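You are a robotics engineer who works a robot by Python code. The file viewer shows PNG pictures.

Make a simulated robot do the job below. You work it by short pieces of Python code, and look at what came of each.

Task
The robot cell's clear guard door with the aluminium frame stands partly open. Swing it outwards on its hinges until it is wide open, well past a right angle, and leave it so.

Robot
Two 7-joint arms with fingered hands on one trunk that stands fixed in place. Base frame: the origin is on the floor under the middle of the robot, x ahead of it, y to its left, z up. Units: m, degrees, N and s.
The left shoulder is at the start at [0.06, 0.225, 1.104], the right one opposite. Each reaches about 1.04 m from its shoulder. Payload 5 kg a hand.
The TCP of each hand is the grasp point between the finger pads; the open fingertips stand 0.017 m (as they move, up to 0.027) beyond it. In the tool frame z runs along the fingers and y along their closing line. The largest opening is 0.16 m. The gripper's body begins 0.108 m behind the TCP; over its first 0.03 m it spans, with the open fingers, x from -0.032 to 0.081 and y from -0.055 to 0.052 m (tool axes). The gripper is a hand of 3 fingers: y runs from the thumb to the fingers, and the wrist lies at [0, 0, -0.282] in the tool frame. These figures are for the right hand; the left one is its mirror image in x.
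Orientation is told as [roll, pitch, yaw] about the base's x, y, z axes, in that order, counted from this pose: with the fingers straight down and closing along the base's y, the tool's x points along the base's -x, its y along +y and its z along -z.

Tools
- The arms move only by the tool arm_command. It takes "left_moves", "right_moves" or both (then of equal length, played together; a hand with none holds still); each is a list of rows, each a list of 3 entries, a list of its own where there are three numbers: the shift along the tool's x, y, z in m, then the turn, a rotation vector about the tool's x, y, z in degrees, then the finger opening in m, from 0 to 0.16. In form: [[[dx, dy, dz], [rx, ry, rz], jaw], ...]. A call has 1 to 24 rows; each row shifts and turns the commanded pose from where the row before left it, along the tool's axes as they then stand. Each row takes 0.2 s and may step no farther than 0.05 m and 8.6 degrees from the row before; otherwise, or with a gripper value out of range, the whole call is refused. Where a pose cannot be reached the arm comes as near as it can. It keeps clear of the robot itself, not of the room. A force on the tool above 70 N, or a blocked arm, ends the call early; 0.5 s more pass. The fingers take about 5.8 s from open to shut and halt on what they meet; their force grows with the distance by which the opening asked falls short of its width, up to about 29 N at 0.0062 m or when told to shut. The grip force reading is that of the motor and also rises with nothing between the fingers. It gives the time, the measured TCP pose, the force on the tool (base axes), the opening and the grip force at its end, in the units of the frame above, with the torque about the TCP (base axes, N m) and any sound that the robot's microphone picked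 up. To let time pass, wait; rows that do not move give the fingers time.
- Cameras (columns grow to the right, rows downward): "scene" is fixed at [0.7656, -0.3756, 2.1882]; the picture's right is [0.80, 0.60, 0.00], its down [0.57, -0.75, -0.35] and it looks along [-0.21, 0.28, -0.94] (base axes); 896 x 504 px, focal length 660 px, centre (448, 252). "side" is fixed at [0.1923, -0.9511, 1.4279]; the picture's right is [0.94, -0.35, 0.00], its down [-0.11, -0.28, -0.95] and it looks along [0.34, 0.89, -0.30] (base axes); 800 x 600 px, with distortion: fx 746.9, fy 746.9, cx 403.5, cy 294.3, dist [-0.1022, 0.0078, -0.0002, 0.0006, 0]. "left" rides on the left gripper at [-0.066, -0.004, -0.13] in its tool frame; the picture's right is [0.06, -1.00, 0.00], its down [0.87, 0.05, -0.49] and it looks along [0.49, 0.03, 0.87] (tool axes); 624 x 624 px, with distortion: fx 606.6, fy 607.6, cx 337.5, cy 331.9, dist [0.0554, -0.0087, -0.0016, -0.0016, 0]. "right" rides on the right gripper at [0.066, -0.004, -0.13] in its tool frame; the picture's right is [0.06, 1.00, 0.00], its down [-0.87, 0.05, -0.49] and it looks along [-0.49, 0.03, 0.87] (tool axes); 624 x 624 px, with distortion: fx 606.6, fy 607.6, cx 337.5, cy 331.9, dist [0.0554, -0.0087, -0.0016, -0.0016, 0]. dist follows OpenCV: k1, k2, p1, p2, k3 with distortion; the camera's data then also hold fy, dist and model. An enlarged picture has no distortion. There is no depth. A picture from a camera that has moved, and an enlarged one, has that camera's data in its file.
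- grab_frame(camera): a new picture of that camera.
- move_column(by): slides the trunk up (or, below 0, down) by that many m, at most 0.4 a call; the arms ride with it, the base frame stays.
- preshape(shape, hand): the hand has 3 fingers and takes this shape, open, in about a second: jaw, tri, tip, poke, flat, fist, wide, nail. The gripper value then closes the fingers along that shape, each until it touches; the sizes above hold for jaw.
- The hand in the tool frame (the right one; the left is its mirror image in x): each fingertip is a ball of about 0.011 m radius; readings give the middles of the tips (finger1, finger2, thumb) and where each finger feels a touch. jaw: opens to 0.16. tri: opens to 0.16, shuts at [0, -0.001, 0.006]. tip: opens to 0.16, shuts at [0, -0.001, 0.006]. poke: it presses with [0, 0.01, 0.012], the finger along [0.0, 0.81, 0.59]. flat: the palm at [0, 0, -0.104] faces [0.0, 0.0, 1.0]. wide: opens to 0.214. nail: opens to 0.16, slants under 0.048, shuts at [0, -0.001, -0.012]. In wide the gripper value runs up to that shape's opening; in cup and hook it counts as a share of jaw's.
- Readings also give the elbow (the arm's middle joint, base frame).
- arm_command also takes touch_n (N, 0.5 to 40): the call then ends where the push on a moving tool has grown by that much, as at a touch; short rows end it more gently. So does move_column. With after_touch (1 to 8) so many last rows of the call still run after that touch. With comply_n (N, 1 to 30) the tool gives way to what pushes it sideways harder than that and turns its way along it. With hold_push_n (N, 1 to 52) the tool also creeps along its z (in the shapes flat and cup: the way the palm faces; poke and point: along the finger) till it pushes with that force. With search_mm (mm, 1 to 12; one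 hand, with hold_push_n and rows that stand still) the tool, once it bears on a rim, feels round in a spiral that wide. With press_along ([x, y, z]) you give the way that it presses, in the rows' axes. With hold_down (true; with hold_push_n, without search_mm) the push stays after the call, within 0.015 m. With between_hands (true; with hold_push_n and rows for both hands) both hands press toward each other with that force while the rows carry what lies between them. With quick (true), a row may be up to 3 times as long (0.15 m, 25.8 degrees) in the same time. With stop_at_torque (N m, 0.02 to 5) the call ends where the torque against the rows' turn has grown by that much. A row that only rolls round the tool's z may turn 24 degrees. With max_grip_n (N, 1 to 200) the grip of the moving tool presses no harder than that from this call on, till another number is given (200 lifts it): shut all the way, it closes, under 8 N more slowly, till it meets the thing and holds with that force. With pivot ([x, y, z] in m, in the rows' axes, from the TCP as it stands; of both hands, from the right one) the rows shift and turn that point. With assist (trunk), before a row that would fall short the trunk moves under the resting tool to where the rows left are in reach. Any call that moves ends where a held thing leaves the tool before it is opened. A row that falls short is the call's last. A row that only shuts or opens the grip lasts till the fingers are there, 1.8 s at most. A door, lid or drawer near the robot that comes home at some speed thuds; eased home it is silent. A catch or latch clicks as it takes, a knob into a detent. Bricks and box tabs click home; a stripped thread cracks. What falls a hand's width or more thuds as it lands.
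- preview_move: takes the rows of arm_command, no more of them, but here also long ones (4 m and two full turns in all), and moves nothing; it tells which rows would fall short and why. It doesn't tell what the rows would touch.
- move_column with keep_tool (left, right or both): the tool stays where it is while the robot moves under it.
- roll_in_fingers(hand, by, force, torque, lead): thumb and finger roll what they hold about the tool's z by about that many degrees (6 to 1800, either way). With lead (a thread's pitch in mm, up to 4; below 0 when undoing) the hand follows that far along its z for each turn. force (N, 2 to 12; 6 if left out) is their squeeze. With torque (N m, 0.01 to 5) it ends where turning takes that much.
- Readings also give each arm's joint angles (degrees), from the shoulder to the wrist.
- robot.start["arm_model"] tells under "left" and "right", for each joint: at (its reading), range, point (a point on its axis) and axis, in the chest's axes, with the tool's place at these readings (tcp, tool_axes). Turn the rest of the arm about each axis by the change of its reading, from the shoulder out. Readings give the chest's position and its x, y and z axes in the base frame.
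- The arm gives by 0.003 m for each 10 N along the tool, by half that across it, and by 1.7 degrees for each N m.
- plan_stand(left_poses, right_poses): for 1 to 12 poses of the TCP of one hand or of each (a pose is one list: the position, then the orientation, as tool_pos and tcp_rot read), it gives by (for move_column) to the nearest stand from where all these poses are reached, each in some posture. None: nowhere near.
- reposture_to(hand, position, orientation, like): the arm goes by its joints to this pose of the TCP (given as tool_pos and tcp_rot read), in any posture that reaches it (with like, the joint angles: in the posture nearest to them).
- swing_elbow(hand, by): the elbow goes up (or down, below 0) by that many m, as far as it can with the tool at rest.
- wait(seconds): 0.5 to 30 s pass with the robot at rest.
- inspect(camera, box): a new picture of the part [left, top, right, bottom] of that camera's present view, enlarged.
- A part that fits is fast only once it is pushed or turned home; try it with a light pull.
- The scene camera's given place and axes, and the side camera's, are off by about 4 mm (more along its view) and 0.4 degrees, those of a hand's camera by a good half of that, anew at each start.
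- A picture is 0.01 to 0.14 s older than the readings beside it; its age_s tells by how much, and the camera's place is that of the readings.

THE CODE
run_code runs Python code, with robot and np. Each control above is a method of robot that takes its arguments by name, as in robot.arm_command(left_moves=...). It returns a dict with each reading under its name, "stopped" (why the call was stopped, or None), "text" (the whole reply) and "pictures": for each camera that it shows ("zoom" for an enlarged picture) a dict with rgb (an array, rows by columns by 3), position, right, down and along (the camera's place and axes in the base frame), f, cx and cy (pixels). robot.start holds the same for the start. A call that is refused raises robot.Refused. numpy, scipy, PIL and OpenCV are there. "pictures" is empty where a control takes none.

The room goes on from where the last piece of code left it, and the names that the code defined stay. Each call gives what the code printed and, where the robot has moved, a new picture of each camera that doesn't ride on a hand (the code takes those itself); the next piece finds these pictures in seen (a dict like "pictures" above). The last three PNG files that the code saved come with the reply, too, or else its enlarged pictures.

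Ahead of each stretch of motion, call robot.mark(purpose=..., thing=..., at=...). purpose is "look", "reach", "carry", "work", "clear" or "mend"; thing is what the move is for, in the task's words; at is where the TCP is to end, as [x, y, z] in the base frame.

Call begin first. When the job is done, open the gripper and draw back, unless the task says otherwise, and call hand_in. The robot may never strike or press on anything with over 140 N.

Request:
begin()

```text
The code runs in /workdir/runs/start0.
time: 0.0
left_tool_pos: [0.5112, 0.1462, 1.2403]
left_tcp_rot: [0.0, 0.0, 0.0]
left_wrist_force: [0.6, 0.4, -0.2]
left_ft_torque: [0.04, 0.02, -0.02]
left_finger_gap: 0.1599
left_gripper_force: 0.0
left_shape: jaw
left_fingertips: [[-0.0146, 0.0908, 0.0059], [0.0151, 0.0907, 0.0056], [-0.0003, -0.0923, 0.0055]]
left_joint angles: [-29.0, 15.7, -4.2, 82.2, -52.8, 110.5, 80.1]
left_elbow: [0.19, 0.2897, 1.4785]
right_tool_pos: [0.5391, -0.3229, 1.2243]
right_tcp_rot: [0.0, 0.0, 0.1]
right_wrist_force: [0.5, 0.7, -0.2]
right_ft_torque: [-0.02, 0.04, -0.01]
right_finger_gap: 0.16
right_gripper_force: 0.2
right_shape: jaw
right_fingertips: [[0.0151, 0.0902, 0.0071], [-0.015, 0.0897, 0.0069], [-0.0001, -0.0925, 0.0046]]
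right_joint angles: [6.3, 13.2, 15.0, 78.9, -59.5, 111.4, -117.7]
right_elbow: [0.1904, -0.3594, 1.46]
trunk travel left (down, up): [-0.492, 0.098]
chest position: [-0.0001, -0.0001, 1.1032]
chest axes: [[1.0, -0.0002, -0.0001], [0.0002, 1.0, 0.0], [0.0001, 0.0, 1.0]]
at 0 s; pictures: scene, side
```

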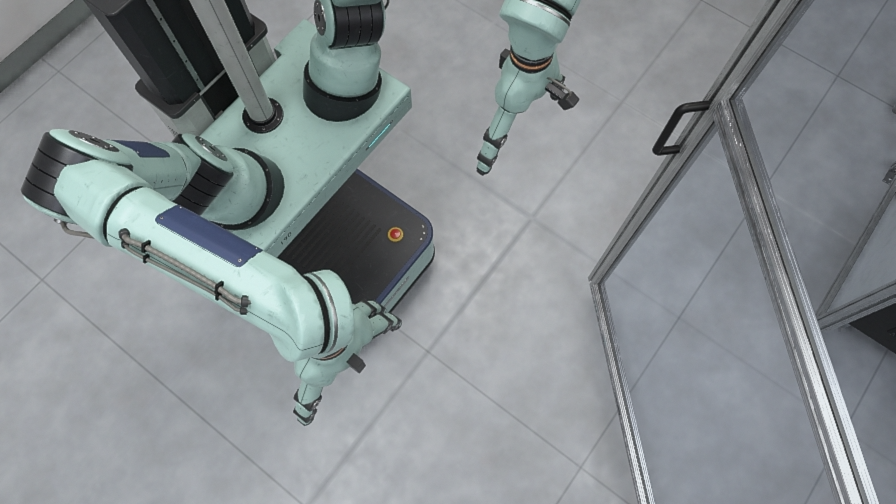

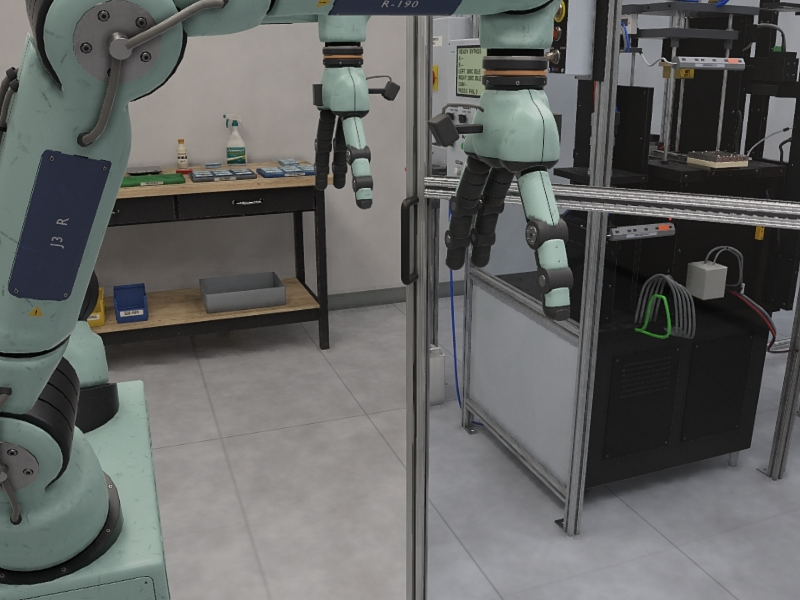

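```python
import json
from PIL import Image
print(robot.start.keys())
print(robot.start['arm_model'])
P={}
for c in ['scene','side','left','right']:
    r=robot.grab_frame(camera=c)
    p=r['pictures'][c]; P[c]=p
    print(c,{k:v for k,v in p.items() if k!='rgb'})
    Image.fromarray(p['rgb']).save(f'{c}0.png')
```

```text
dict_keys(['stopped', 'text', 'time', 'left_tool_pos', 'left_tcp_rot', 'left_wrist_force', 'left_ft_torque', 'left_finger_gap', 'left_gripper_force', 'left_shape', 'left_fingertips', 'left_joint angles', 'left_elbow', 'right_tool_pos', 'right_tcp_rot', 'right_wrist_force', 'right_ft_torque', 'right_finger_gap', 'right_gripper_force', 'right_shape', 'right_fingertips', 'right_joint angles', 'right_elbow', 'trunk travel left (down, up)', 'chest position', 'chest axes', 'pictures', 'arm_model'])
{'left': {'at': [-29.01, 15.7, -4.21, 82.24, -52.82, 110.54, 80.1], 'range': [[-129.0, 129.0], [-84.0, 118.0], [-147.0, 147.0], [2.0, 147.0], [-164.0, 164.0], [-164.0, 164.0], [-172.0, 172.0]], 'point': [[0.0599, 0.1663, -0.1603], [0.0599, 0.2249, 0.0001], [0.0884, 0.2498, 0.1145], [0.189, 0.2897, 0.3769], [0.2952, 0.2506, 0.4156], [0.5113, 0.1456, 0.4188], [0.5113, 0.1456, 0.3488]], 'axis': [[-0.0001, 0.3429, 0.9394], [0.485, 0.8215, -0.2999], [-0.2367, -0.2068, -0.9493], [0.4218, 0.8583, -0.2922], [-0.8992, 0.4374, -0.0133], [-0.1488, 0.853, 0.5003], [-0.0006, -0.0002, 1.0]], 'slides': [False, False, False, False, False, False, False], 'tcp': [0.5115, 0.1456, 0.1371], 'tool_axes': [[-1.0, 0.0004, -0.0006], [0.0004, 1.0, 0.0002], [0.0006, 0.0002, -1.0]]}, 'right': {'at': [6.31, 13.17, 15.04, 78.9, -59.46, 111.39, -117.72], 'range': [[-129.0, 129.0], [-84.0, 118.0], [-147.0, 147.0], [2.0, 147.0], [-164.0, 164.0], [-164.0, 164.0], [-172.0, 172.0]], 'point': [[0.0599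, -0.1662, -0.1603], [0.0599, -0.2248, 0.0001], [0.0872, -0.2679, 0.1093], [0.1884, -0.3598, 0.3581], [0.3016, -0.3583, 0.3965], [0.5392, -0.3229, 0.4021], [0.5392, -0.3228, 0.3321]], 'axis': [[0.0001, 0.3429, -0.9394], [0.1099, 0.9337, 0.3408], [0.2265, -0.3574, 0.9061], [-0.145, 0.9075, 0.3942], [0.9888, 0.1477, 0.0235], [0.4033, 0.7665, -0.4999], [0.0002, 0.0002, -1.0]], 'slides': [False, False, False, False, False, False, False], 'tcp': [0.5392, -0.3228, 0.1204], 'tool_axes': [[-1.0, 0.0004, -0.0002], [0.0004, 1.0, 0.0002], [0.0002, 0.0002, -1.0]]}}
scene {'position': array([ 0.7656, -0.3756,  2.1882]), 'right': array([0.7975, 0.6034, 0.    ]), 'down': array([ 0.5661, -0.7482, -0.3461]), 'along': array([-0.2088,  0.276 , -0.9382]), 'f': 660.0, 'cx': 448.0, 'cy': 252.0, 'age_s': 0.041}
side {'position': array([ 0.1923, -0.9511,  1.4279]), 'right': array([ 0.9354, -0.3537,  0.    ]), 'down': array([-0.1075, -0.2843, -0.9527]), 'along': array([ 0.337 ,  0.8911, -0.3039]), 'f': 746.9, 'cx': 403.5, 'cy': 294.3, 'fy': 746.9, 'dist': array([-0.1022,  0.0078, -0.0002,  0.0006,  0.    ]), 'model': 'radial', 'age_s': 0.038}
left {'position': array([0.5766, 0.1415, 1.3705]), 'right': array([-6.500e-02, -9.979e-01,  7.000e-04]), 'down': array([-0.8696,  0.057 ,  0.4905]), 'along': array([-0.4895,  0.0314, -0.8714]), 'f': 606.6, 'cx': 337.5, 'cy': 331.9, 'fy': 607.6, 'dist': array([ 0.0554, -0.0087, -0.0016, -0.0016,  0.    ]), 'model': 'radial', 'age_s': 0.023}
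right {'position': array([ 0.4733, -0.3279,  1.3537]), 'right': array([-6.200e-02,  9.981e-01,  6.000e-04]), 'down': array([0.8691, 0.0537, 0.4917]), 'along': array([ 0.4907,  0.0311, -0.8708]), 'f': 606.6, 'cx': 337.5, 'cy': 331.9, 'fy': 607.6, 'dist': array([ 0.0554, -0.0087, -0.0016, -0.0016,  0.    ]), 'model': 'radial', 'age_s': 0.051}
at 0 s; pictures: side0.png, left0.png, right0.png
```

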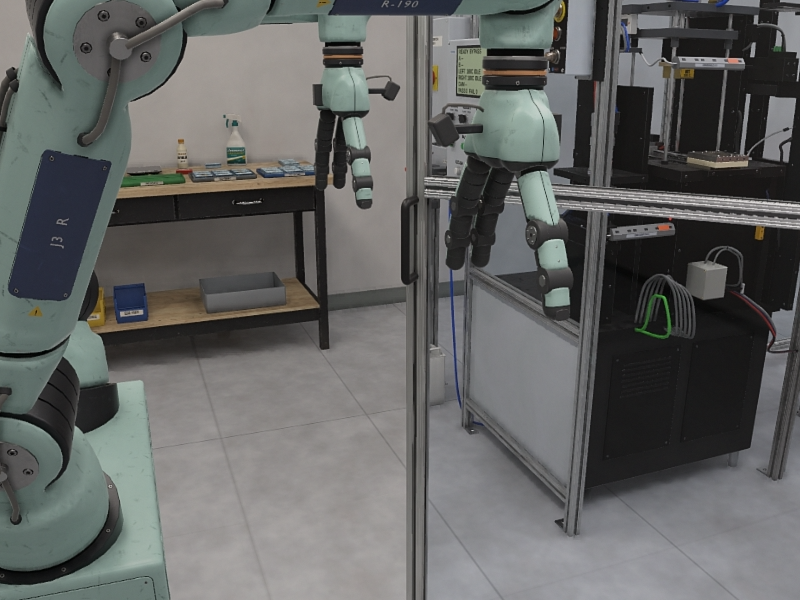

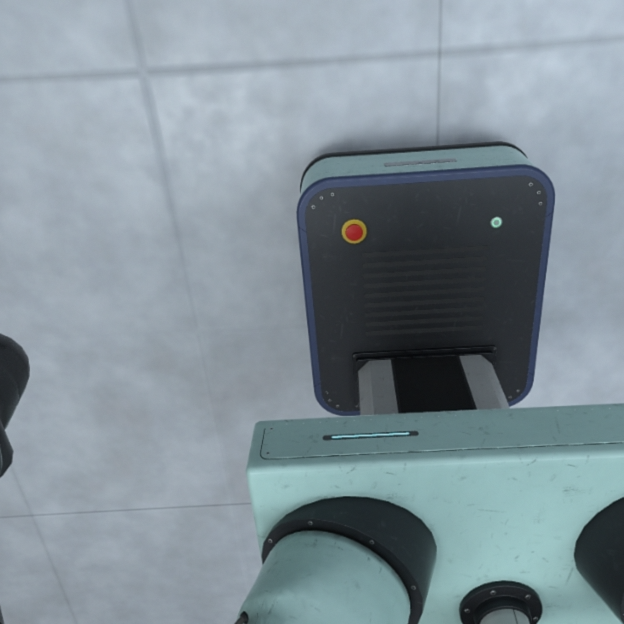

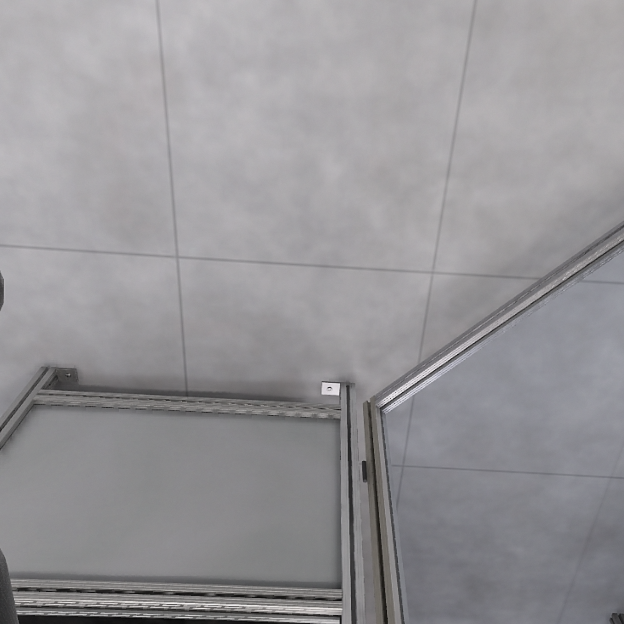

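```python
import cv2
def ray(p,u,v):
    if 'dist' in p and p.get('dist') is not None:
        K=np.array([[p['f'],0,p['cx']],[0,p.get('fy',p['f']),p['cy']],[0,0,1]])
        xy=cv2.undistortPoints(np.array([[[u,v]]],float),K,np.array(p['dist'],float))[0,0]
    else:
        xy=[(u-p['cx'])/p['f'],(v-p['cy'])/p.get('fy',p['f'])]
    d=np.array(p['right'])*xy[0]+np.array(p['down'])*xy[1]+np.array(p['along'])
    return np.array(p['position']),d/np.linalg.norm(d)
def onz(p,u,v,z):
    o,d=ray(p,u,v); return o+d*(z-o[2])/d[2]
def tri(*rs):
    A=np.zeros((3,3));b=np.zeros(3)
    for o,d in rs:
        M=np.eye(3)-np.outer(d,d);A+=M;b+=M@o
    x=np.linalg.solve(A,b)
    return x,[float(np.linalg.norm(np.cross(x-o,d))) for o,d in rs]
def proj(p,X):
    X=np.atleast_2d(X).astype(float)-p['position']
    c=np.stack([X@p['right'],X@p['down'],X@p['along']],1)
    K=np.array([[p['f'],0,p['cx']],[0,p.get('fy',p['f']),p['cy']],[0,0,1]])
    d=np.array(p['dist'],float) if p.get('dist') is not None else np.zeros(5)
    return cv2.projectPoints(c,np.zeros(3),np.zeros(3),K,d)[0][:,0]
np.set_printoptions(precision=4,suppress=True)
Z={}
for n,c,b in [('sh','scene',[630,60,770,190]),('dh','side',[360,170,490,300]),('rh','right',[290,350,450,510])]:
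    r=robot.inspect(camera=c,box=b); p=r['pictures']['zoom']; Z[n]=p
    print({k:v for k,v in p.items() if k!='rgb'},p['rgb'].shape)
    Image.fromarray(p['rgb']).save(n+'.png')
```

```text
{'position': array([ 0.7656, -0.3756,  2.1882]), 'right': array([0.7975, 0.6034, 0.    ]), 'down': array([ 0.5661, -0.7482, -0.3461]), 'along': array([-0.2088,  0.276 , -0.9382]), 'f': 2558.7, 'cx': -529.0, 'cy': 744.4, 'age_s': 0.041} (504, 896, 3)
{'position': array([ 0.1923, -0.9511,  1.4279]), 'right': array([ 0.9354, -0.3537,  0.    ]), 'down': array([-0.1075, -0.2843, -0.9527]), 'along': array([ 0.337 ,  0.8911, -0.3039]), 'f': 3443.5, 'cx': 300.3, 'cy': 575.1, 'age_s': 0.038} (602, 800, 3)
{'position': array([ 0.4733, -0.3279,  1.3537]), 'right': array([-0.062 ,  0.9981,  0.0006]), 'down': array([0.8691, 0.0537, 0.4917]), 'along': array([ 0.4907,  0.0311, -0.8708]), 'f': 2368.3, 'cx': 185.2, 'cy': -69.5, 'age_s': 0.051} (624, 624, 3)
at 0 s; pictures: sh.png, dh.png, rh.png
```

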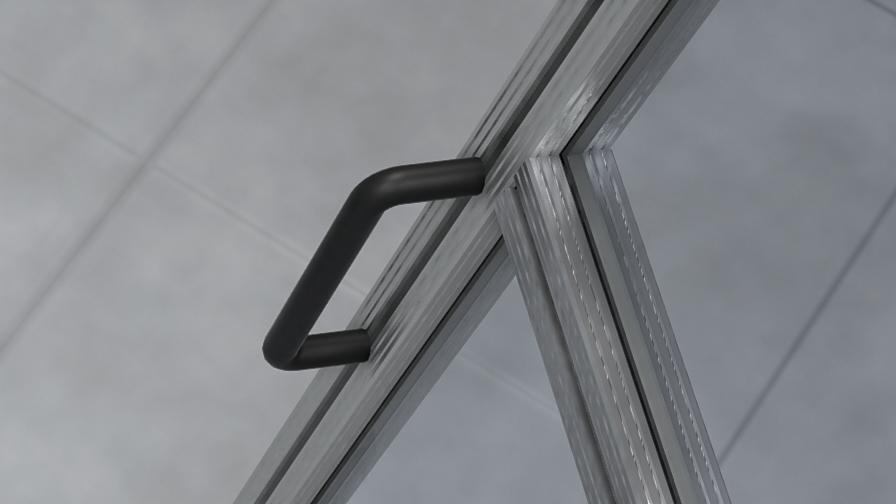

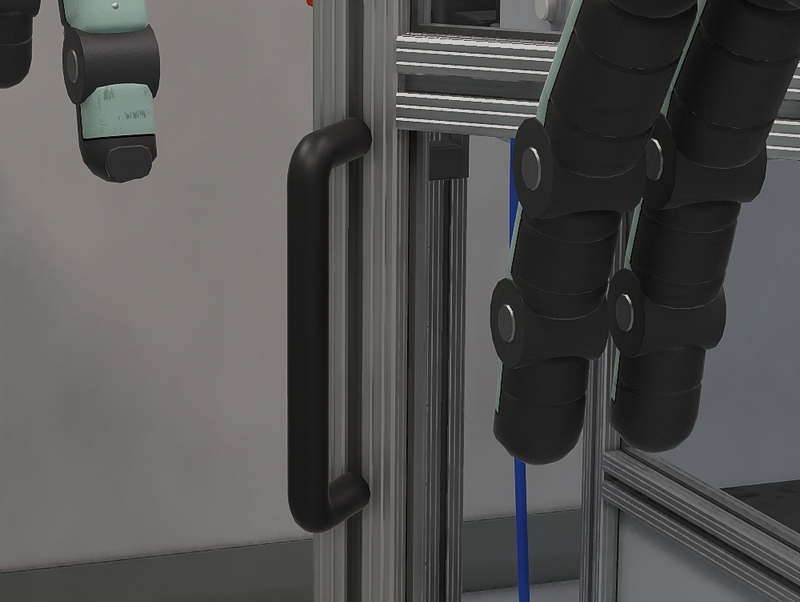

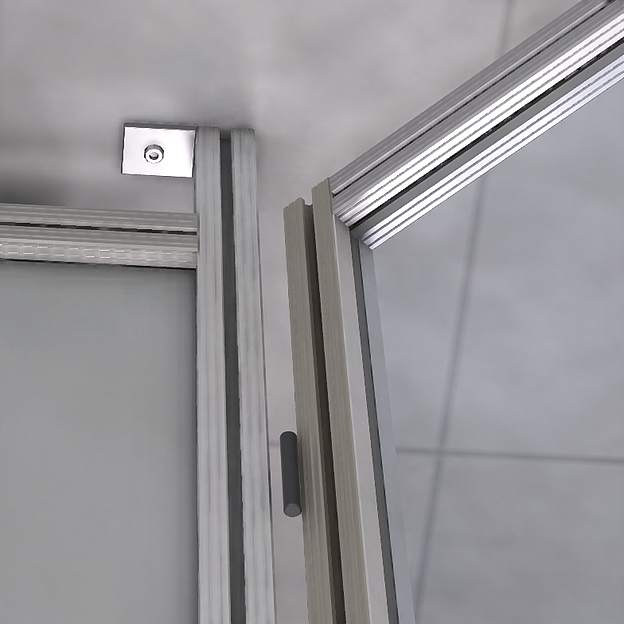

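```python
for n,a,b in [('top corner',(375,188),(311,158)),('bot corner',(283,352),(311,512)),('top foot',(482,175),(356,136)),('bot foot',(367,345),(354,492))]:
    print(n,tri(ray(Z['sh'],*a),ray(Z['dh'],*b)))
print('post foot',onz(Z['rh'],197,128,0),onz(Z['rh'],254,130,0))
print('far post foot',onz(P['right'],42,366,0),onz(P['right'],57,367,0))
for z in [0.05,0.1,0.12,0.15,0.2]:
    print(z,'door bottom outer (right cam)',onz(Z['rh'],285,207,z),onz(Z['rh'],329,178,z),onz(P['right'],624,222,z),'scene',onz(P['scene'],589,280,z),onz(P['scene'],638,503,z))
for z in [0.3,0.35,0.4,0.45,0.5]:
    print(z,onz(Z['rh'],288,436,z),onz(Z['rh'],292,509,z))
print('side cam floor', onz(P['side'],572,535,0),onz(P['side'],468,430,0),onz(P['side'],778,478,0))
```

```text
top corner (array([0.7076, 0.4052, 1.1524]), [0.002506421188922581, 0.002506421188922831])
bot corner (array([0.7098, 0.409 , 0.9936]), [0.001887833206468411, 0.0018878332064685384])
top foot (array([0.7434, 0.4418, 1.1529]), [0.001738351611507144, 0.0017383516115072471])
bot foot (array([0.743 , 0.4415, 0.9904]), [0.001935703219959085, 0.0019357032199590655])
post foot [ 1.3915 -0.2617  0.    ] [ 1.3908 -0.2224  0.    ]
far post foot [ 1.3861 -1.0421  0.    ] [ 1.3869 -1.0045  0.    ]
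0.05 door bottom outer (right cam) [ 1.4183 -0.2006  0.05  ] [ 1.3926 -0.1731  0.05  ] [0.8908 0.3355 0.05  ] scene [0.7333 0.4618 0.05  ] [ 1.2374 -0.0455  0.05  ]
0.1 door bottom outer (right cam) [ 1.382  -0.2055  0.1   ] [ 1.3573 -0.179   0.1   ] [0.8747 0.31   0.1   ] scene [0.734  0.4422 0.1   ] [ 1.2264 -0.0532  0.1   ]
0.12 door bottom outer (right cam) [ 1.3675 -0.2074  0.12  ] [ 1.3432 -0.1814  0.12  ] [0.8683 0.2999 0.12  ] scene [0.7343 0.4343 0.12  ] [ 1.222  -0.0563  0.12  ]
0.15 door bottom outer (right cam) [ 1.3458 -0.2104  0.15  ] [ 1.3221 -0.1849  0.15  ] [0.8587 0.2846 0.15  ] scene [0.7348 0.4226 0.15  ] [ 1.2154 -0.0609  0.15  ]
0.2 door bottom outer (right cam) [ 1.3095 -0.2152  0.2   ] [ 1.2868 -0.1909  0.2   ] [0.8427 0.2592 0.2   ] scene [0.7355 0.403  0.2   ] [ 1.2043 -0.0687  0.2   ]
0.3 [ 1.4    -0.2097  0.3   ] [ 1.4562 -0.2027  0.3   ]
0.35 [ 1.356  -0.2153  0.35  ] [ 1.4095 -0.2086  0.35  ]
0.4 [ 1.312  -0.2209  0.4   ] [ 1.3629 -0.2145  0.4   ]
0.45 [ 1.2681 -0.2266  0.45  ] [ 1.3162 -0.2205  0.45  ]
0.5 [ 1.2241 -0.2322  0.5   ] [ 1.2696 -0.2264  0.5   ]
side cam floor [1.3889 0.7109 0.    ] [1.3834 1.4657 0.    ] [2.2689 0.7104 0.    ]
at 0 s; pictures: none, as the robot has not moved
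```

```python
from scipy.spatial.transform import Rotation as Ro, Slerp
from scipy.optimize import least_squares
AM=robot.start['arm_model']
def fk(side,q,chest=np.array([0,0,1.1032])):
    m=AM[side]; R=np.eye(3); t=np.zeros(3); pts=[]
    for i in range(7):
        p=np.array(m['point'][i]); a=np.array(m['axis'][i]); a=a/np.linalg.norm(a)
        pts.append(R@p+t+chest)
        Ri=Ro.from_rotvec(a*np.radians(q[i]-m['at'][i])).as_matrix()
        t=R@(p-Ri@p)+t; R=R@Ri
    return R@np.array(m['tcp'])+t+chest, R@np.array(m['tool_axes']).T, np.array(pts)
R0=np.diag([-1.,1,-1])
def rpy2R(rpy): return Ro.from_euler('xyz',rpy,degrees=True).as_matrix()@R0
def R2rpy(R): return Ro.from_matrix(R@R0.T).as_euler('xyz',degrees=True)
def ik(side,p,R,q0,chest=np.array([0,0,1.1032]),w=2e-5):
    rg=np.array(AM[side]['range']); q0=np.clip(np.array(q0,float),rg[:,0]+.1,rg[:,1]-.1)
    def f(q):
        pp,RR,_=fk(side,q,chest)
        return np.r_[pp-p,0.3*Ro.from_matrix(RR@R.T).as_rotvec(),w*(q-q0)]
    s=least_squares(f,q0,bounds=(rg[:,0],rg[:,1]))
    return s.x,np.linalg.norm(s.fun[:6])
def Rh(h,up=-1,pitch=0):
    h=np.radians(h);pt=np.radians(pitch)
    z=np.array([np.cos(h)*np.cos(pt),np.sin(h)*np.cos(pt),-np.sin(pt)]); y=np.array([-np.sin(h),np.cos(h),0])*(-up)
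    return np.stack([np.cross(y,z),y,z],1)
H=np.array([1.381,-0.212]); B0=np.array([0.7087,0.407]); TH0=44.7
def bar(th,z=1.072):
    a=np.radians(th-TH0); c,s=np.cos(a),np.sin(a)
    return np.r_[H+np.array([[c,-s],[s,c]])@(B0-H),z]
for up in [-1,1]:
    q=np.array(AM['right']['at'])
    p0=np.array(robot.start['right_tool_pos']); Ra=rpy2R(robot.start['right_tcp_rot'])
    sl=Slerp([0,1],Ro.from_matrix([Ra,Rh(12,up)]))
    for s in np.linspace(0,1,12):
        q,e=ik('right',p0+(bar(TH0)-p0)*s,sl(s).as_matrix(),q)
    print('up',up)
    for th in [44.7,55,65,75,85,95,105,110,115,120,125]:
        h=np.interp(th,[44.7,75,110,120,125],[12,38,38,32,28])
        q,e=ik('right',bar(th),Rh(h,up),q); pts=fk('right',q)[2]
        print(th,round(h),bar(th),q.round(),round(e,4),'elb',pts[3].round(2),'wr',pts[5].round(2),np.linalg.norm(pts[5]-pts[1]).round(3))
for e in [2,10,20,30,40]:
    q=np.array(AM['right']['at']);q[3]=e;pts=fk('right',q)[2];print(e,np.linalg.norm(pts[5]-pts[1]))
print('base front',onz(P['left'],420,146,0.03),onz(P['scene'],434,255,0.03), 'trunk corner',tri(ray(P['scene'],411,90),ray(P['side'],142,381),ray(P['left'],248,465)))
```

```text
up -1
44.7 12 [0.7087 0.407  1.072 ] [ -52.   80.    5.   63. -152.   74.   19.] 0.0 elb [0.3  0.06 1.24] wr [0.43 0.35 1.07] 0.685
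55 21 [0.6089 0.2768 1.072 ] [ -68.   61.  -19.  111. -164.   77.   57.] 0.0 elb [0.21 0.04 1.37] wr [0.35 0.18 1.07] 0.494
65 29 [0.5357 0.1353 1.072 ] [-104.   83.  -56.  138. -164.   70.  111.] 0.0561 elb [-0.01  0.14  1.27] wr [0.26 0.06 1.05] 0.348
75 38 [ 0.4882 -0.0168  1.072 ] [ -98.  118.  -55.  147. -164.  103.  138.] 0.1223 elb [0.04 0.17 1.03] wr [ 0.27 -0.09  0.95] 0.293
85 38 [ 0.4679 -0.1747  1.072 ] [ -73.  118.  -52.  147. -164.  130.  127.] 0.1903 elb [0.19 0.15 1.02] wr [ 0.27 -0.18  0.9 ] 0.293
95 38 [ 0.4753 -0.3339  1.072 ] [ -50.  118.  -63.  147. -164.  137.  135.] 0.2465 elb [0.31 0.07 0.99] wr [ 0.28 -0.27  0.91] 0.293
105 38 [ 0.5102 -0.4893  1.072 ] [  38.  118. -147.  103. -164.  159.  165.] 0.1062 elb [ 0.34 -0.4   0.87] wr [ 0.3  -0.7   1.06] 0.534
110 38 [ 0.5377 -0.5641  1.072 ] [  40.  118. -147.   94. -164.  153.  160.] 0.0809 elb [ 0.33 -0.41  0.87] wr [ 0.32 -0.73  1.02] 0.574
115 35 [ 0.5716 -0.6363  1.072 ] [  43.  116. -147.   86. -164.  145.  158.] 0.0756 elb [ 0.32 -0.43  0.87] wr [ 0.33 -0.76  1.  ] 0.607
120 32 [ 0.6117 -0.7052  1.072 ] [  47.  106. -147.   64. -164.  135.  153.] 0.0738 elb [ 0.32 -0.48  0.93] wr [ 0.37 -0.82  1.  ] 0.682
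125 28 [ 0.6576 -0.7704  1.072 ] [  61.   77. -147.    2. -164.  109.  142.] 0.0205 elb [ 0.23 -0.59  1.1 ] wr [ 0.41 -0.89  1.06] 0.756
up 1
44.7 12 [0.7087 0.407  1.072 ] [-26. 100.  69.  63.  28. -94.  32.] 0.0 elb [ 0.4  -0.    1.09] wr [0.43 0.35 1.07] 0.685
55 21 [0.6089 0.2768 1.072 ] [  -1.   99.   71.  111.   31. -114.   33.] 0.0 elb [ 0.45 -0.16  1.05] wr [0.35 0.18 1.07] 0.494
65 29 [0.5357 0.1353 1.072 ] [  21.   91.   69.  142.   31. -114.   33.] 0.0 elb [ 0.45 -0.32  1.05] wr [ 0.29 -0.    1.07] 0.321
75 38 [ 0.4882 -0.0168  1.072 ] [ 63.  81.  74. 147.   2. -45.   8.] 0.0705 elb [ 0.27 -0.56  1.03] wr [ 0.35 -0.21  1.05] 0.293
85 38 [ 0.4679 -0.1747  1.072 ] [101.  76.  87. 147.  -8.  -3.   1.] 0.0496 elb [ 0.03 -0.62  1.06] wr [ 0.3  -0.39  1.06] 0.293
95 38 [ 0.4753 -0.3339  1.072 ] [113.  38.  71. 138. -95. -52. 121.] 0.0 elb [-0.01 -0.57  1.31] wr [ 0.25 -0.51  1.07] 0.344
105 38 [ 0.5102 -0.4893  1.072 ] [ 107.   41.   62.  111. -109.  -68.  151.] 0.0 elb [ 0.01 -0.58  1.28] wr [ 0.29 -0.66  1.07] 0.495
110 38 [ 0.5377 -0.5641  1.072 ] [ 100.   45.   59.   94. -113.  -75.  163.] 0.0 elb [ 0.04 -0.6   1.25] wr [ 0.32 -0.74  1.07] 0.574
115 35 [ 0.5716 -0.6363  1.072 ] [  92.   49.   53.   77. -112.  -81.  172.] 0.0 elb [ 0.08 -0.61  1.22] wr [ 0.34 -0.8   1.07] 0.639
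120 32 [ 0.6117 -0.7052  1.072 ] [ 77.  48.  28.  64. -90. -91. 172.] 0.0196 elb [ 0.15 -0.6   1.23] wr [ 0.36 -0.83  1.07] 0.681
125 28 [ 0.6576 -0.7704  1.072 ] [ 73.  53.  27.  53. -90. -84. 172.] 0.0439 elb [ 0.18 -0.6   1.19] wr [ 0.39 -0.85  1.06] 0.71
2 0.7563113299214138
10 0.7589851422161625
20 0.7571486526017034
30 0.7495732644999796
40 0.7363173534343976
base front [ 0.269  -0.0174  0.03  ] [0.2531 0.221  0.03  ] trunk corner (array([0.1818, 0.2555, 0.9187]), [0.002229719055120853, 0.0014470213999427895, 0.0017594774196660243])
at 0 s; pictures: none, as the robot has not moved
```

```python
for n,c,b in [('a','side',[400,0,660,330]),('b','scene',[560,150,896,504]),('c','scene',[250,250,450,450])]:
    r=robot.inspect(camera=c,box=b); p=r['pictures']['zoom']; Z[n]=p
    Image.fromarray(p['rgb']).save(n+'.png')
```

```text
at 0 s; pictures: a.png, b.png, c.png
```

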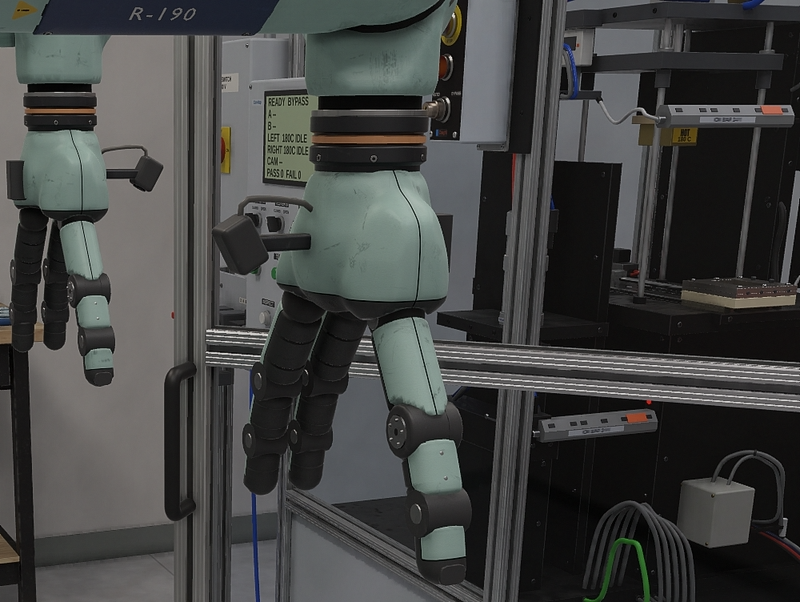

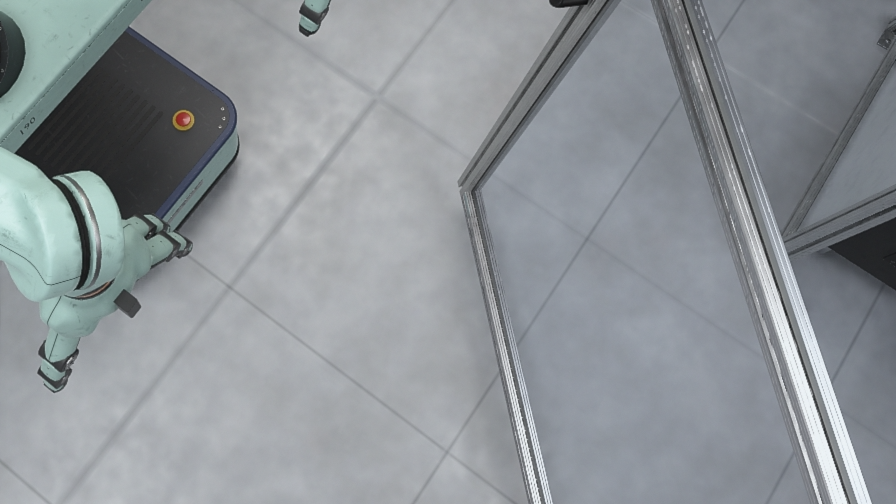

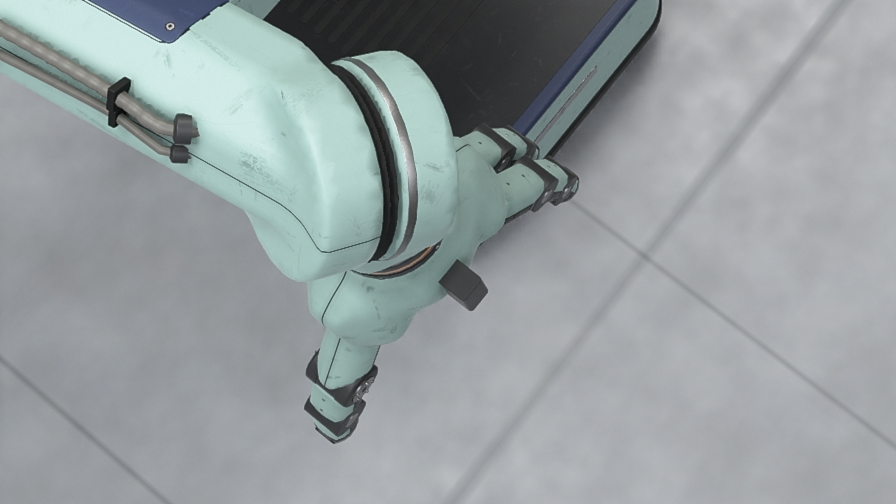

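```python
H=np.array([1.386,-0.2115])
def rows_from(p,R,way):
    rows=[]
    for (p1,R1,j) in way:
        rows.append([(R.T@(np.array(p1)-p)).tolist(),np.degrees(Ro.from_matrix(R.T@R1).as_rotvec()).tolist(),float(j)])
        p=np.array(p1);R=R1
    return rows
pR=np.array(robot.start['right_tool_pos']);RR=rpy2R(robot.start['right_tcp_rot'])
pL=np.array(robot.start['left_tool_pos']);RL=rpy2R(robot.start['left_tcp_rot'])
for up in [-1,1]:
  for hs in [[35,68,68,50,35],[40,72,72,50,35]]:
    way=[]
    Rg=Rh(hs[0],up); pre=bar(TH0)-0.10*Rg[:,2]
    sl=Slerp([0,1],Ro.from_matrix([RR,Rg]))
    W0=pR-0.282*RR[:,2];W1=pre-0.282*Rg[:,2]
    for s in [.25,.5,.75,1]:
        R=sl(s).as_matrix(); way.append((pR+(pre-pR)*s,R,0.08))
    ths=[44.7,50,55,60,65,70,75,80,85,90,95,100,105,110,115,120]
    for th in ths:
        way.append((bar(th),Rh(np.interp(th,[44.7,78,90,110,120],hs),up),0.02))
    wl=[(np.array([0.3,0.6,1.24]),RL,0.16)]*len(way)
    r=robot.preview_move(right_moves=rows_from(pR,RR,way),left_moves=rows_from(pL,RL,wl))
    print(up,hs,r['text'] if 'text' in r else r); 
print(r.keys())
```

```text
-1 [35, 68, 68, 50, 35] every row is in reach
left fingertips at the last pose, as now bent (base frame): [[0.316, 0.69, 1.235], [0.286, 0.69, 1.235], [0.301, 0.507, 1.236]]
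right fingertips at the last pose, as now bent (base frame): [[0.569, -0.632, 1.057], [0.569, -0.632, 1.087], [0.671, -0.783, 1.072]]
-1 [40, 72, 72, 50, 35] every row is in reach
left fingertips at the last pose, as now bent (base frame): [[0.316, 0.69, 1.235], [0.286, 0.69, 1.235], [0.301, 0.507, 1.236]]
right fingertips at the last pose, as now bent (base frame): [[0.57, -0.632, 1.057], [0.57, -0.632, 1.087], [0.672, -0.782, 1.072]]
1 [35, 68, 68, 50, 35] every row is in reach
left fingertips at the last pose, as now bent (base frame): [[0.316, 0.69, 1.235], [0.286, 0.69, 1.235], [0.301, 0.507, 1.236]]
right fingertips at the last pose, as now bent (base frame): [[0.672, -0.78, 1.087], [0.672, -0.78, 1.057], [0.566, -0.632, 1.072]]
1 [40, 72, 72, 50, 35] every row is in reach
left fingertips at the last pose, as now bent (base frame): [[0.316, 0.69, 1.235], [0.286, 0.69, 1.235], [0.301, 0.507, 1.236]]
right fingertips at the last pose, as now bent (base frame): [[0.672, -0.78, 1.087], [0.672, -0.78, 1.057], [0.566, -0.631, 1.072]]
dict_keys(['stopped', 'text', 'every row is in reach', 'left fingertips at the last pose, as now bent (base frame)', 'right fingertips at the last pose, as now bent (base frame)', 'pictures'])
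at 0 s; pictures: scene, side
```

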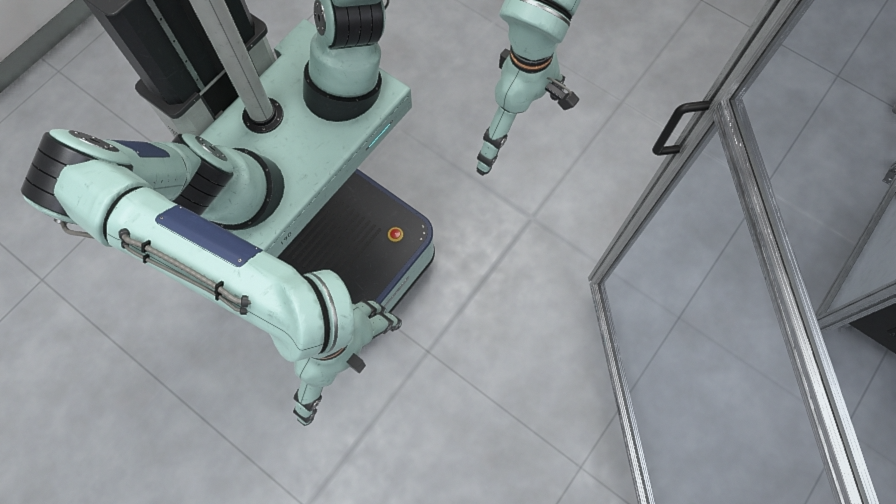

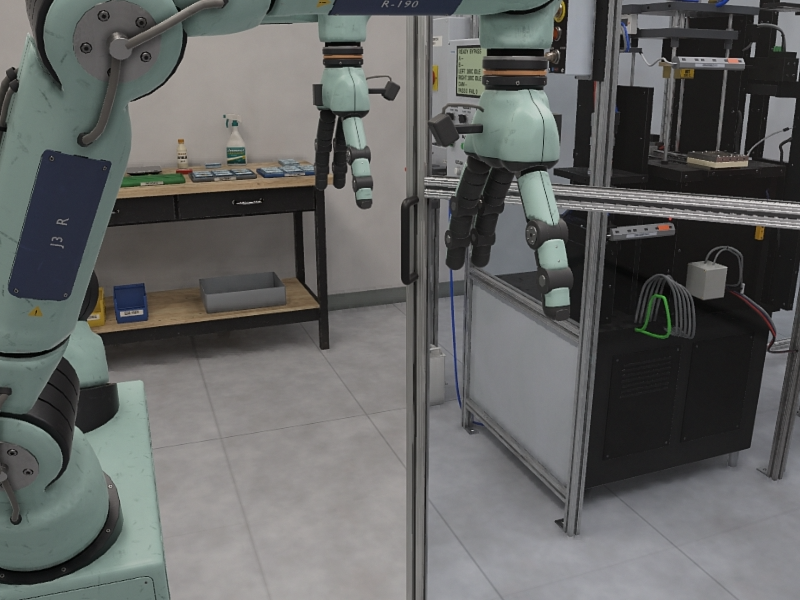

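```python
def ik2(side,p,R,q0):
    rg=np.array(AM[side]['range']); q0=np.clip(np.array(q0,float),rg[:,0]+.1,rg[:,1]-.1)
    def f(q):
        pp,RR_,_=fk(side,q)
        m=np.maximum(0,20-np.minimum(q-rg[:,0],rg[:,1]-q)); m[3]=0
        return np.r_[pp-p,0.3*Ro.from_matrix(RR_@R.T).as_rotvec(),3e-5*(q-q0),6e-5*m]
    s=least_squares(f,q0,bounds=(rg[:,0],rg[:,1]))
    return s.x,np.linalg.norm(s.fun[:6])
from scipy.interpolate import PchipInterpolator
head=PchipInterpolator([40,44.7,60,75,86,100,110,120,125],[31,35,50,62,65,59,50,38,30])
for up in [-1,1]:
    q=np.array(AM['right']['at']); Rg=Rh(35,up); pre=bar(TH0)-0.11*Rg[:,2]
    sl=Slerp([0,1],Ro.from_matrix([RR,Rg])); print('up',up)
    for i,s in enumerate(np.linspace(0,1,21)):
        q,e=ik2('right',pR+(pre-pR)*s,sl(s).as_matrix(),q); pts=fk('right',q)[2]
        if i%4==0: print(' s',round(s,2),q.round(),round(e,4),'elb',pts[3].round(2),'wr',pts[5].round(2))
    for i,th in enumerate(np.arange(45,120.1,2.5)):
        R=Rh(float(head(th)),up)
        q,e=ik2('right',bar(th)+0.008*R[:,2],R,q); pts=fk('right',q)[2]
        if i%2==0: print(th,round(float(head(th))),q.round(),round(e,4),'elb',pts[3].round(2),'wr',pts[5].round(2),np.linalg.norm(pts[5]-pts[1]).round(3))
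```

```text
up -1
 s 0.0 [   6.   13.   15.   79.  -60.  112. -118.] 0.0 elb [ 0.19 -0.36  1.46] wr [ 0.54 -0.32  1.51]
 s 0.2 [  3.   7.  22. 100. -44.  75. -92.] 0.0 elb [ 0.14 -0.35  1.48] wr [ 0.47 -0.22  1.46]
 s 0.4 [ -6.   8.  25. 116. -51.  41. -60.] 0.0 elb [ 0.15 -0.34  1.48] wr [ 0.42 -0.12  1.39]
 s 0.6 [ -18.   20.   24.  124. -115.   33.    9.] 0.0 elb [ 0.22 -0.29  1.47] wr [ 0.38 -0.02  1.3 ]
 s 0.8 [ -24.   41.   26.  121. -163.   61.   30.] 0.0 elb [ 0.32 -0.2   1.41] wr [0.37 0.08 1.19]
 s 1.0 [ -90.   82.  -53.  102. -164.   52.  102.] 0.0275 elb [0.09 0.14 1.27] wr [0.37 0.21 1.06]
45.0 35 [ -77.   87.  -53.   77. -164.   41.  103.] 0.0153 elb [0.18 0.14 1.23] wr [0.47 0.26 1.07] 0.64
50.0 40 [ -90.   98.  -66.   94. -164.   49.  122.] 0.0549 elb [0.09 0.17 1.17] wr [0.42 0.22 1.04] 0.572
55.0 45 [-100.  118.  -76.  110. -164.   61.  146.] 0.0835 elb [0.04 0.17 1.04] wr [0.39 0.14 0.99] 0.501
60.0 50 [-104.  118.  -69.  123. -164.   76.  143.] 0.1088 elb [0.01 0.17 1.03] wr [0.34 0.07 0.97] 0.431
65.0 55 [-107.  118.  -61.  135. -164.   90.  141.] 0.1339 elb [-0.01  0.17  1.03] wr [0.3  0.   0.96] 0.362
70.0 59 [-108.  118.  -54.  146. -164.  104.  141.] 0.16 elb [-0.02  0.16  1.02] wr [ 0.25 -0.06  0.95] 0.297
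75.0 62 [-100.  118.  -51.  147. -164.  117.  135.] 0.1925 elb [0.03 0.17 1.02] wr [ 0.26 -0.09  0.93] 0.293
80.0 64 [ -90.  118.  -49.  147. -164.  128.  132.] 0.2329 elb [0.09 0.17 1.02] wr [ 0.26 -0.12  0.92] 0.293
85.0 65 [ -80.  118.  -51.  147. -164.  135.  132.] 0.2742 elb [0.15 0.16 1.02] wr [ 0.27 -0.16  0.91] 0.293
90.0 64 [ -67.  118.  -57.  147. -164.  141.  136.] 0.3074 elb [0.22 0.13 1.01] wr [ 0.28 -0.2   0.91] 0.293
95.0 62 [  22.  118. -147.  109. -163.  164.  172.] 0.1769 elb [ 0.39 -0.32  0.9 ] wr [ 0.39 -0.61  1.1 ] 0.505
100.0 59 [  29.  118. -147.  103. -164.  164.  168.] 0.1477 elb [ 0.37 -0.35  0.89] wr [ 0.37 -0.66  1.08] 0.532
105.0 55 [  35.  118. -147.   95. -164.  164.  160.] 0.1199 elb [ 0.35 -0.39  0.87] wr [ 0.36 -0.7   1.04] 0.567
110.0 50 [  39.  118. -147.   89. -164.  158.  156.] 0.1026 elb [ 0.33 -0.41  0.87] wr [ 0.35 -0.73  1.  ] 0.594
115.0 44 [  43.  114. -147.   78. -164.  149.  154.] 0.0983 elb [ 0.33 -0.44  0.89] wr [ 0.36 -0.77  0.99] 0.637
120.0 38 [  48.  101. -147.   52. -164.  135.  148.] 0.0862 elb [ 0.31 -0.5   0.95] wr [ 0.4  -0.84  1.  ] 0.713
up 1
 s 0.0 [   6.   13.   15.   79.  -60.  112. -118.] 0.0 elb [ 0.19 -0.36  1.46] wr [ 0.54 -0.32  1.51]
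 s 0.2 [  7.  18.  17.  82. -33. 100. -89.] 0.0 elb [ 0.22 -0.36  1.45] wr [ 0.57 -0.3   1.45]
 s 0.4 [  7.  19.  18.  97.   1.  69. -64.] 0.0 elb [ 0.22 -0.36  1.45] wr [ 0.55 -0.25  1.37]
 s 0.6 [ 10.  25.  30. 114.  52.  29. -65.] 0.0 elb [ 0.26 -0.36  1.43] wr [ 0.51 -0.16  1.26]
 s 0.8 [ -19.   39.   13.  121.  143.   48. -134.] 0.0 elb [ 0.32 -0.23  1.41] wr [ 0.44 -0.02  1.15]
 s 1.0 [ -21.   69.   36.  105.  164.   85. -167.] 0.0001 elb [ 0.41 -0.11  1.27] wr [0.39 0.18 1.07]
45.0 35 [ -18.   83.   47.   79.  164.   65. -172.] 0.0063 elb [ 0.43 -0.09  1.18] wr [0.48 0.24 1.06] 0.632
50.0 40 [ -17.   69.   36.   99.  162.   70. -159.] 0.0 elb [ 0.42 -0.14  1.25] wr [0.45 0.17 1.07] 0.549
55.0 45 [ -12.   60.   32.  115.  153.   73. -152.] 0.0 elb [ 0.41 -0.2   1.29] wr [0.42 0.08 1.07] 0.471
60.0 50 [  -3.   53.   32.  128.  142.   74. -148.] 0.0 elb [ 0.4  -0.26  1.32] wr [ 0.39 -0.    1.07] 0.402
65.0 55 [   8.   47.   32.  138.  130.   72. -142.] 0.0 elb [ 0.38 -0.33  1.33] wr [ 0.38 -0.09  1.07] 0.347
70.0 59 [  21.   40.   31.  143.  113.   67. -132.] 0.0 elb [ 0.33 -0.4   1.34] wr [ 0.37 -0.18  1.07] 0.314
75.0 62 [  34.   33.   29.  145.   92.   66. -118.] 0.0 elb [ 0.27 -0.45  1.36] wr [ 0.36 -0.26  1.07] 0.305
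80.0 64 [  45.   27.   25.  142.   69.   71. -105.] 0.0 elb [ 0.22 -0.47  1.38] wr [ 0.36 -0.34  1.07] 0.32
85.0 65 [ 53.  24.  22. 136.  50.  80. -98.] 0.0 elb [ 0.19 -0.49  1.38] wr [ 0.35 -0.43  1.07] 0.357
90.0 64 [ 60.  24.  19. 128.  38.  90. -94.] 0.0 elb [ 0.17 -0.5   1.38] wr [ 0.35 -0.5   1.07] 0.405
95.0 62 [ 65.  26.  18. 118.  30.  98. -91.] 0.0 elb [ 0.16 -0.51  1.37] wr [ 0.35 -0.58  1.07] 0.458
100.0 59 [ 68.  29.  17. 106.  25. 105. -89.] 0.0 elb [ 0.16 -0.53  1.35] wr [ 0.35 -0.65  1.07] 0.517
105.0 55 [ 69.  34.  16.  93.  23. 110. -85.] 0.0 elb [ 0.16 -0.55  1.32] wr [ 0.36 -0.72  1.07] 0.576
110.0 50 [ 69.  39.  15.  79.  24. 113. -79.] 0.0 elb [ 0.17 -0.57  1.28] wr [ 0.37 -0.78  1.07] 0.633
115.0 44 [ 68.  46.  13.  62.  27. 115. -72.] 0.0 elb [ 0.19 -0.58  1.24] wr [ 0.38 -0.83  1.07] 0.687
120.0 38 [ 65.  57.  11.  39.  31. 114. -60.] 0.0 elb [ 0.22 -0.59  1.17] wr [ 0.4  -0.88  1.07] 0.737
at 0 s; pictures: none, as the robot has not moved
```

```python
up=-1
Rg=Rh(35,up); pre=bar(TH0)-0.11*Rg[:,2]
qpre,e=ik2('right',pre,Rg,[-25,65,30,103,45,-80,-150]); print(qpre.round(),e,fk('right',qpre)[2][3])
q=qpre.copy()
for i,th in enumerate(np.arange(45,120.1,2.5)):
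    R=Rh(float(head(th)),up)
    q,e=ik2('right',bar(th)+0.008*R[:,2],R,q); pts=fk('right',q)[2]
    if i%2==0: print(th,round(float(head(th))),q.round(),round(e,4),'elb',pts[3].round(2),'wr',pts[5].round(2),np.linalg.norm(pts[5]-pts[1]).round(3))
q0=np.array(AM['right']['at'])
for s in np.linspace(0,1,9):
    p,R,pts=fk('right',q0+(qpre-q0)*s); print(round(s,2),p,R[:,2].round(2),R[:,0].round(2),pts[3].round(2))
```

```text
[ -17.   72.   42.  105.   31.  -85. -123.] 9.6551602449052e-06 [ 0.4269 -0.1281  1.2408]
45.0 35 [ -23.   78.   38.   79.   24.  -64. -130.] 0.0 elb [ 0.42 -0.07  1.21] wr [0.48 0.25 1.07] 0.633
50.0 40 [ -14.   71.   40.   99.   20.  -70. -124.] 0.0 elb [ 0.43 -0.15  1.24] wr [0.45 0.17 1.07] 0.549
55.0 45 [  -5.   65.   41.  115.   13.  -72. -121.] 0.0 elb [ 0.43 -0.22  1.26] wr [0.42 0.08 1.07] 0.471
60.0 50 [   5.   58.   41.  128.    4.  -71. -117.] 0.0 elb [ 0.42 -0.29  1.28] wr [ 0.39 -0.    1.07] 0.402
65.0 55 [  16.   51.   41.  138.  -10.  -67. -112.] 0.0 elb [ 0.39 -0.37  1.29] wr [ 0.38 -0.09  1.07] 0.347
70.0 59 [  30.   44.   41.  143.  -30.  -60. -103.] 0.0 elb [ 0.33 -0.44  1.31] wr [ 0.37 -0.18  1.07] 0.314
75.0 62 [ 43.  36.  40. 145. -54. -58. -87.] 0.0 elb [ 0.27 -0.48  1.33] wr [ 0.36 -0.26  1.07] 0.305
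80.0 64 [ 54.  30.  36. 142. -75. -64. -68.] 0.0 elb [ 0.21 -0.5   1.36] wr [ 0.36 -0.34  1.07] 0.32
85.0 65 [ 62.  26.  32. 136. -88. -74. -52.] 0.0 elb [ 0.17 -0.51  1.37] wr [ 0.35 -0.43  1.07] 0.357
90.0 64 [ 68.  26.  30. 128. -94. -85. -41.] 0.0 elb [ 0.15 -0.52  1.37] wr [ 0.35 -0.5   1.07] 0.405
95.0 62 [ 73.  27.  29. 118. -95. -93. -31.] 0.0 elb [ 0.14 -0.53  1.36] wr [ 0.35 -0.58  1.07] 0.458
100.0 59 [ 76.  31.  28. 106. -95. -99. -22.] 0.0 elb [ 0.13 -0.55  1.33] wr [ 0.35 -0.65  1.07] 0.517
105.0 55 [  78.   36.   29.   93.  -94. -103.  -14.] 0.0 elb [ 0.13 -0.57  1.3 ] wr [ 0.36 -0.72  1.07] 0.576
110.0 50 [  78.   42.   29.   79.  -93. -105.   -5.] 0.0 elb [ 0.14 -0.58  1.27] wr [ 0.37 -0.78  1.07] 0.633
115.0 44 [  75.   49.   29.   62.  -93. -106.    3.] 0.0 elb [ 0.16 -0.6   1.22] wr [ 0.38 -0.83  1.07] 0.687
120.0 38 [  71.   58.   29.   39.  -93. -107.   14.] 0.0 elb [ 0.2  -0.6   1.16] wr [ 0.4  -0.88  1.07] 0.737
0.0 [ 0.5392 -0.3228  1.2236] [ 0.  0. -1.] [-1.  0. -0.] [ 0.19 -0.36  1.46]
0.12 [ 0.6257 -0.222   1.1681] [ 0.17  0.11 -0.98] [-0.92 -0.34 -0.2 ] [ 0.24 -0.35  1.45]
0.25 [ 0.6841 -0.0897  1.1283] [ 0.3   0.32 -0.9 ] [-0.74 -0.52 -0.43] [ 0.28 -0.33  1.43]
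0.38 [0.7103 0.0482 1.1094] [ 0.39  0.54 -0.75] [-0.54 -0.53 -0.66] [ 0.32 -0.3   1.4 ]
0.5 [0.7122 0.1685 1.1071] [ 0.45  0.71 -0.55] [-0.37 -0.41 -0.83] [ 0.35 -0.28  1.37]
0.62 [0.7007 0.2575 1.1104] [ 0.52  0.78 -0.34] [-0.26 -0.23 -0.94] [ 0.38 -0.24  1.35]
0.75 [0.682  0.3126 1.1078] [ 0.62  0.77 -0.17] [-0.17 -0.08 -0.98] [ 0.4  -0.21  1.31]
0.88 [0.6558 0.3387 1.0939] [ 0.72  0.69 -0.06] [-0.09  0.01 -1.  ] [ 0.42 -0.17  1.28]
1.0 [0.6186 0.3439 1.072 ] [ 0.82  0.57 -0.  ] [-0. -0. -1.] [ 0.43 -0.13  1.24]
at 0 s; pictures: none, as the robot has not moved
```

```python
pre=bar(TH0)-0.125*Rg[:,2]
qpre,e=ik2('right',pre,Rg,[-22,62,30,108,40,-85,-135]); print(qpre.round(),e)
pLpark=np.array([0.33,0.42,1.26])
def ease(n,a=0.2):
    t=(np.arange(n)+.5)/n; v=np.minimum(1,np.minimum(t,1-t)/a); s=np.cumsum(v); return s/s[-1]
def approach(ss):
    wr=[];wl=[];n=len(ss)
    for i,s in enumerate(ss):
        p,R,_=fk('right',q0+(qpre-q0)*s)
        if i==n-1: p,R=pre,Rg
        wr.append((p,R,0.06))
        u=min(1,(i+1)/n/0.6); u=u*u*(3-2*u)
        wl.append((pL+(pLpark-pL)*u,RL,0.16))
    return wr,wl
wr,wl=approach(ease(22))
rr=rows_from(pR,RR,wr);rl=rows_from(pL,RL,wl)
print(max(np.linalg.norm(r[0]) for r in rr),max(np.linalg.norm(r[1]) for r in rr),max(np.linalg.norm(r[0]) for r in rl))
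print(robot.preview_move(right_moves=rr,left_moves=rl)['text'])
for ang in [-170,-100,100,170]:
    t=robot.preview_move(right_moves=rr+[[[0,0,0],[0,0,ang],0.06]],left_moves=rl+[[[0,0,0],[0,0,0],0.16]])['text']
    print(ang,t.split('left fingertips')[0])
```

```text
[ -19.   69.   38.  108.   34.  -87. -118.] 5.658982114199176e-06
0.06768698540696644 9.92838882787639 0.03729711841533385
every row is in reach
left fingertips at the last pose, as now bent (base frame): [[0.345, 0.51, 1.255], [0.315, 0.51, 1.255], [0.33, 0.327, 1.256]]
right fingertips at the last pose, as now bent (base frame): [[0.562, 0.413, 1.057], [0.562, 0.413, 1.087], [0.665, 0.263, 1.072]]
-170 right hand would fall short: row 23 (row 23: the arm would meet the other arm; short by 0.0 m and 27.0 degrees; another posture of the arm reaches the last pose; with assist the robot looks for a place from which the rows are in reach)

-100 every row is in reach

100 every row is in reach

170 every row is in reach
at 0 s; pictures: scene, side
```

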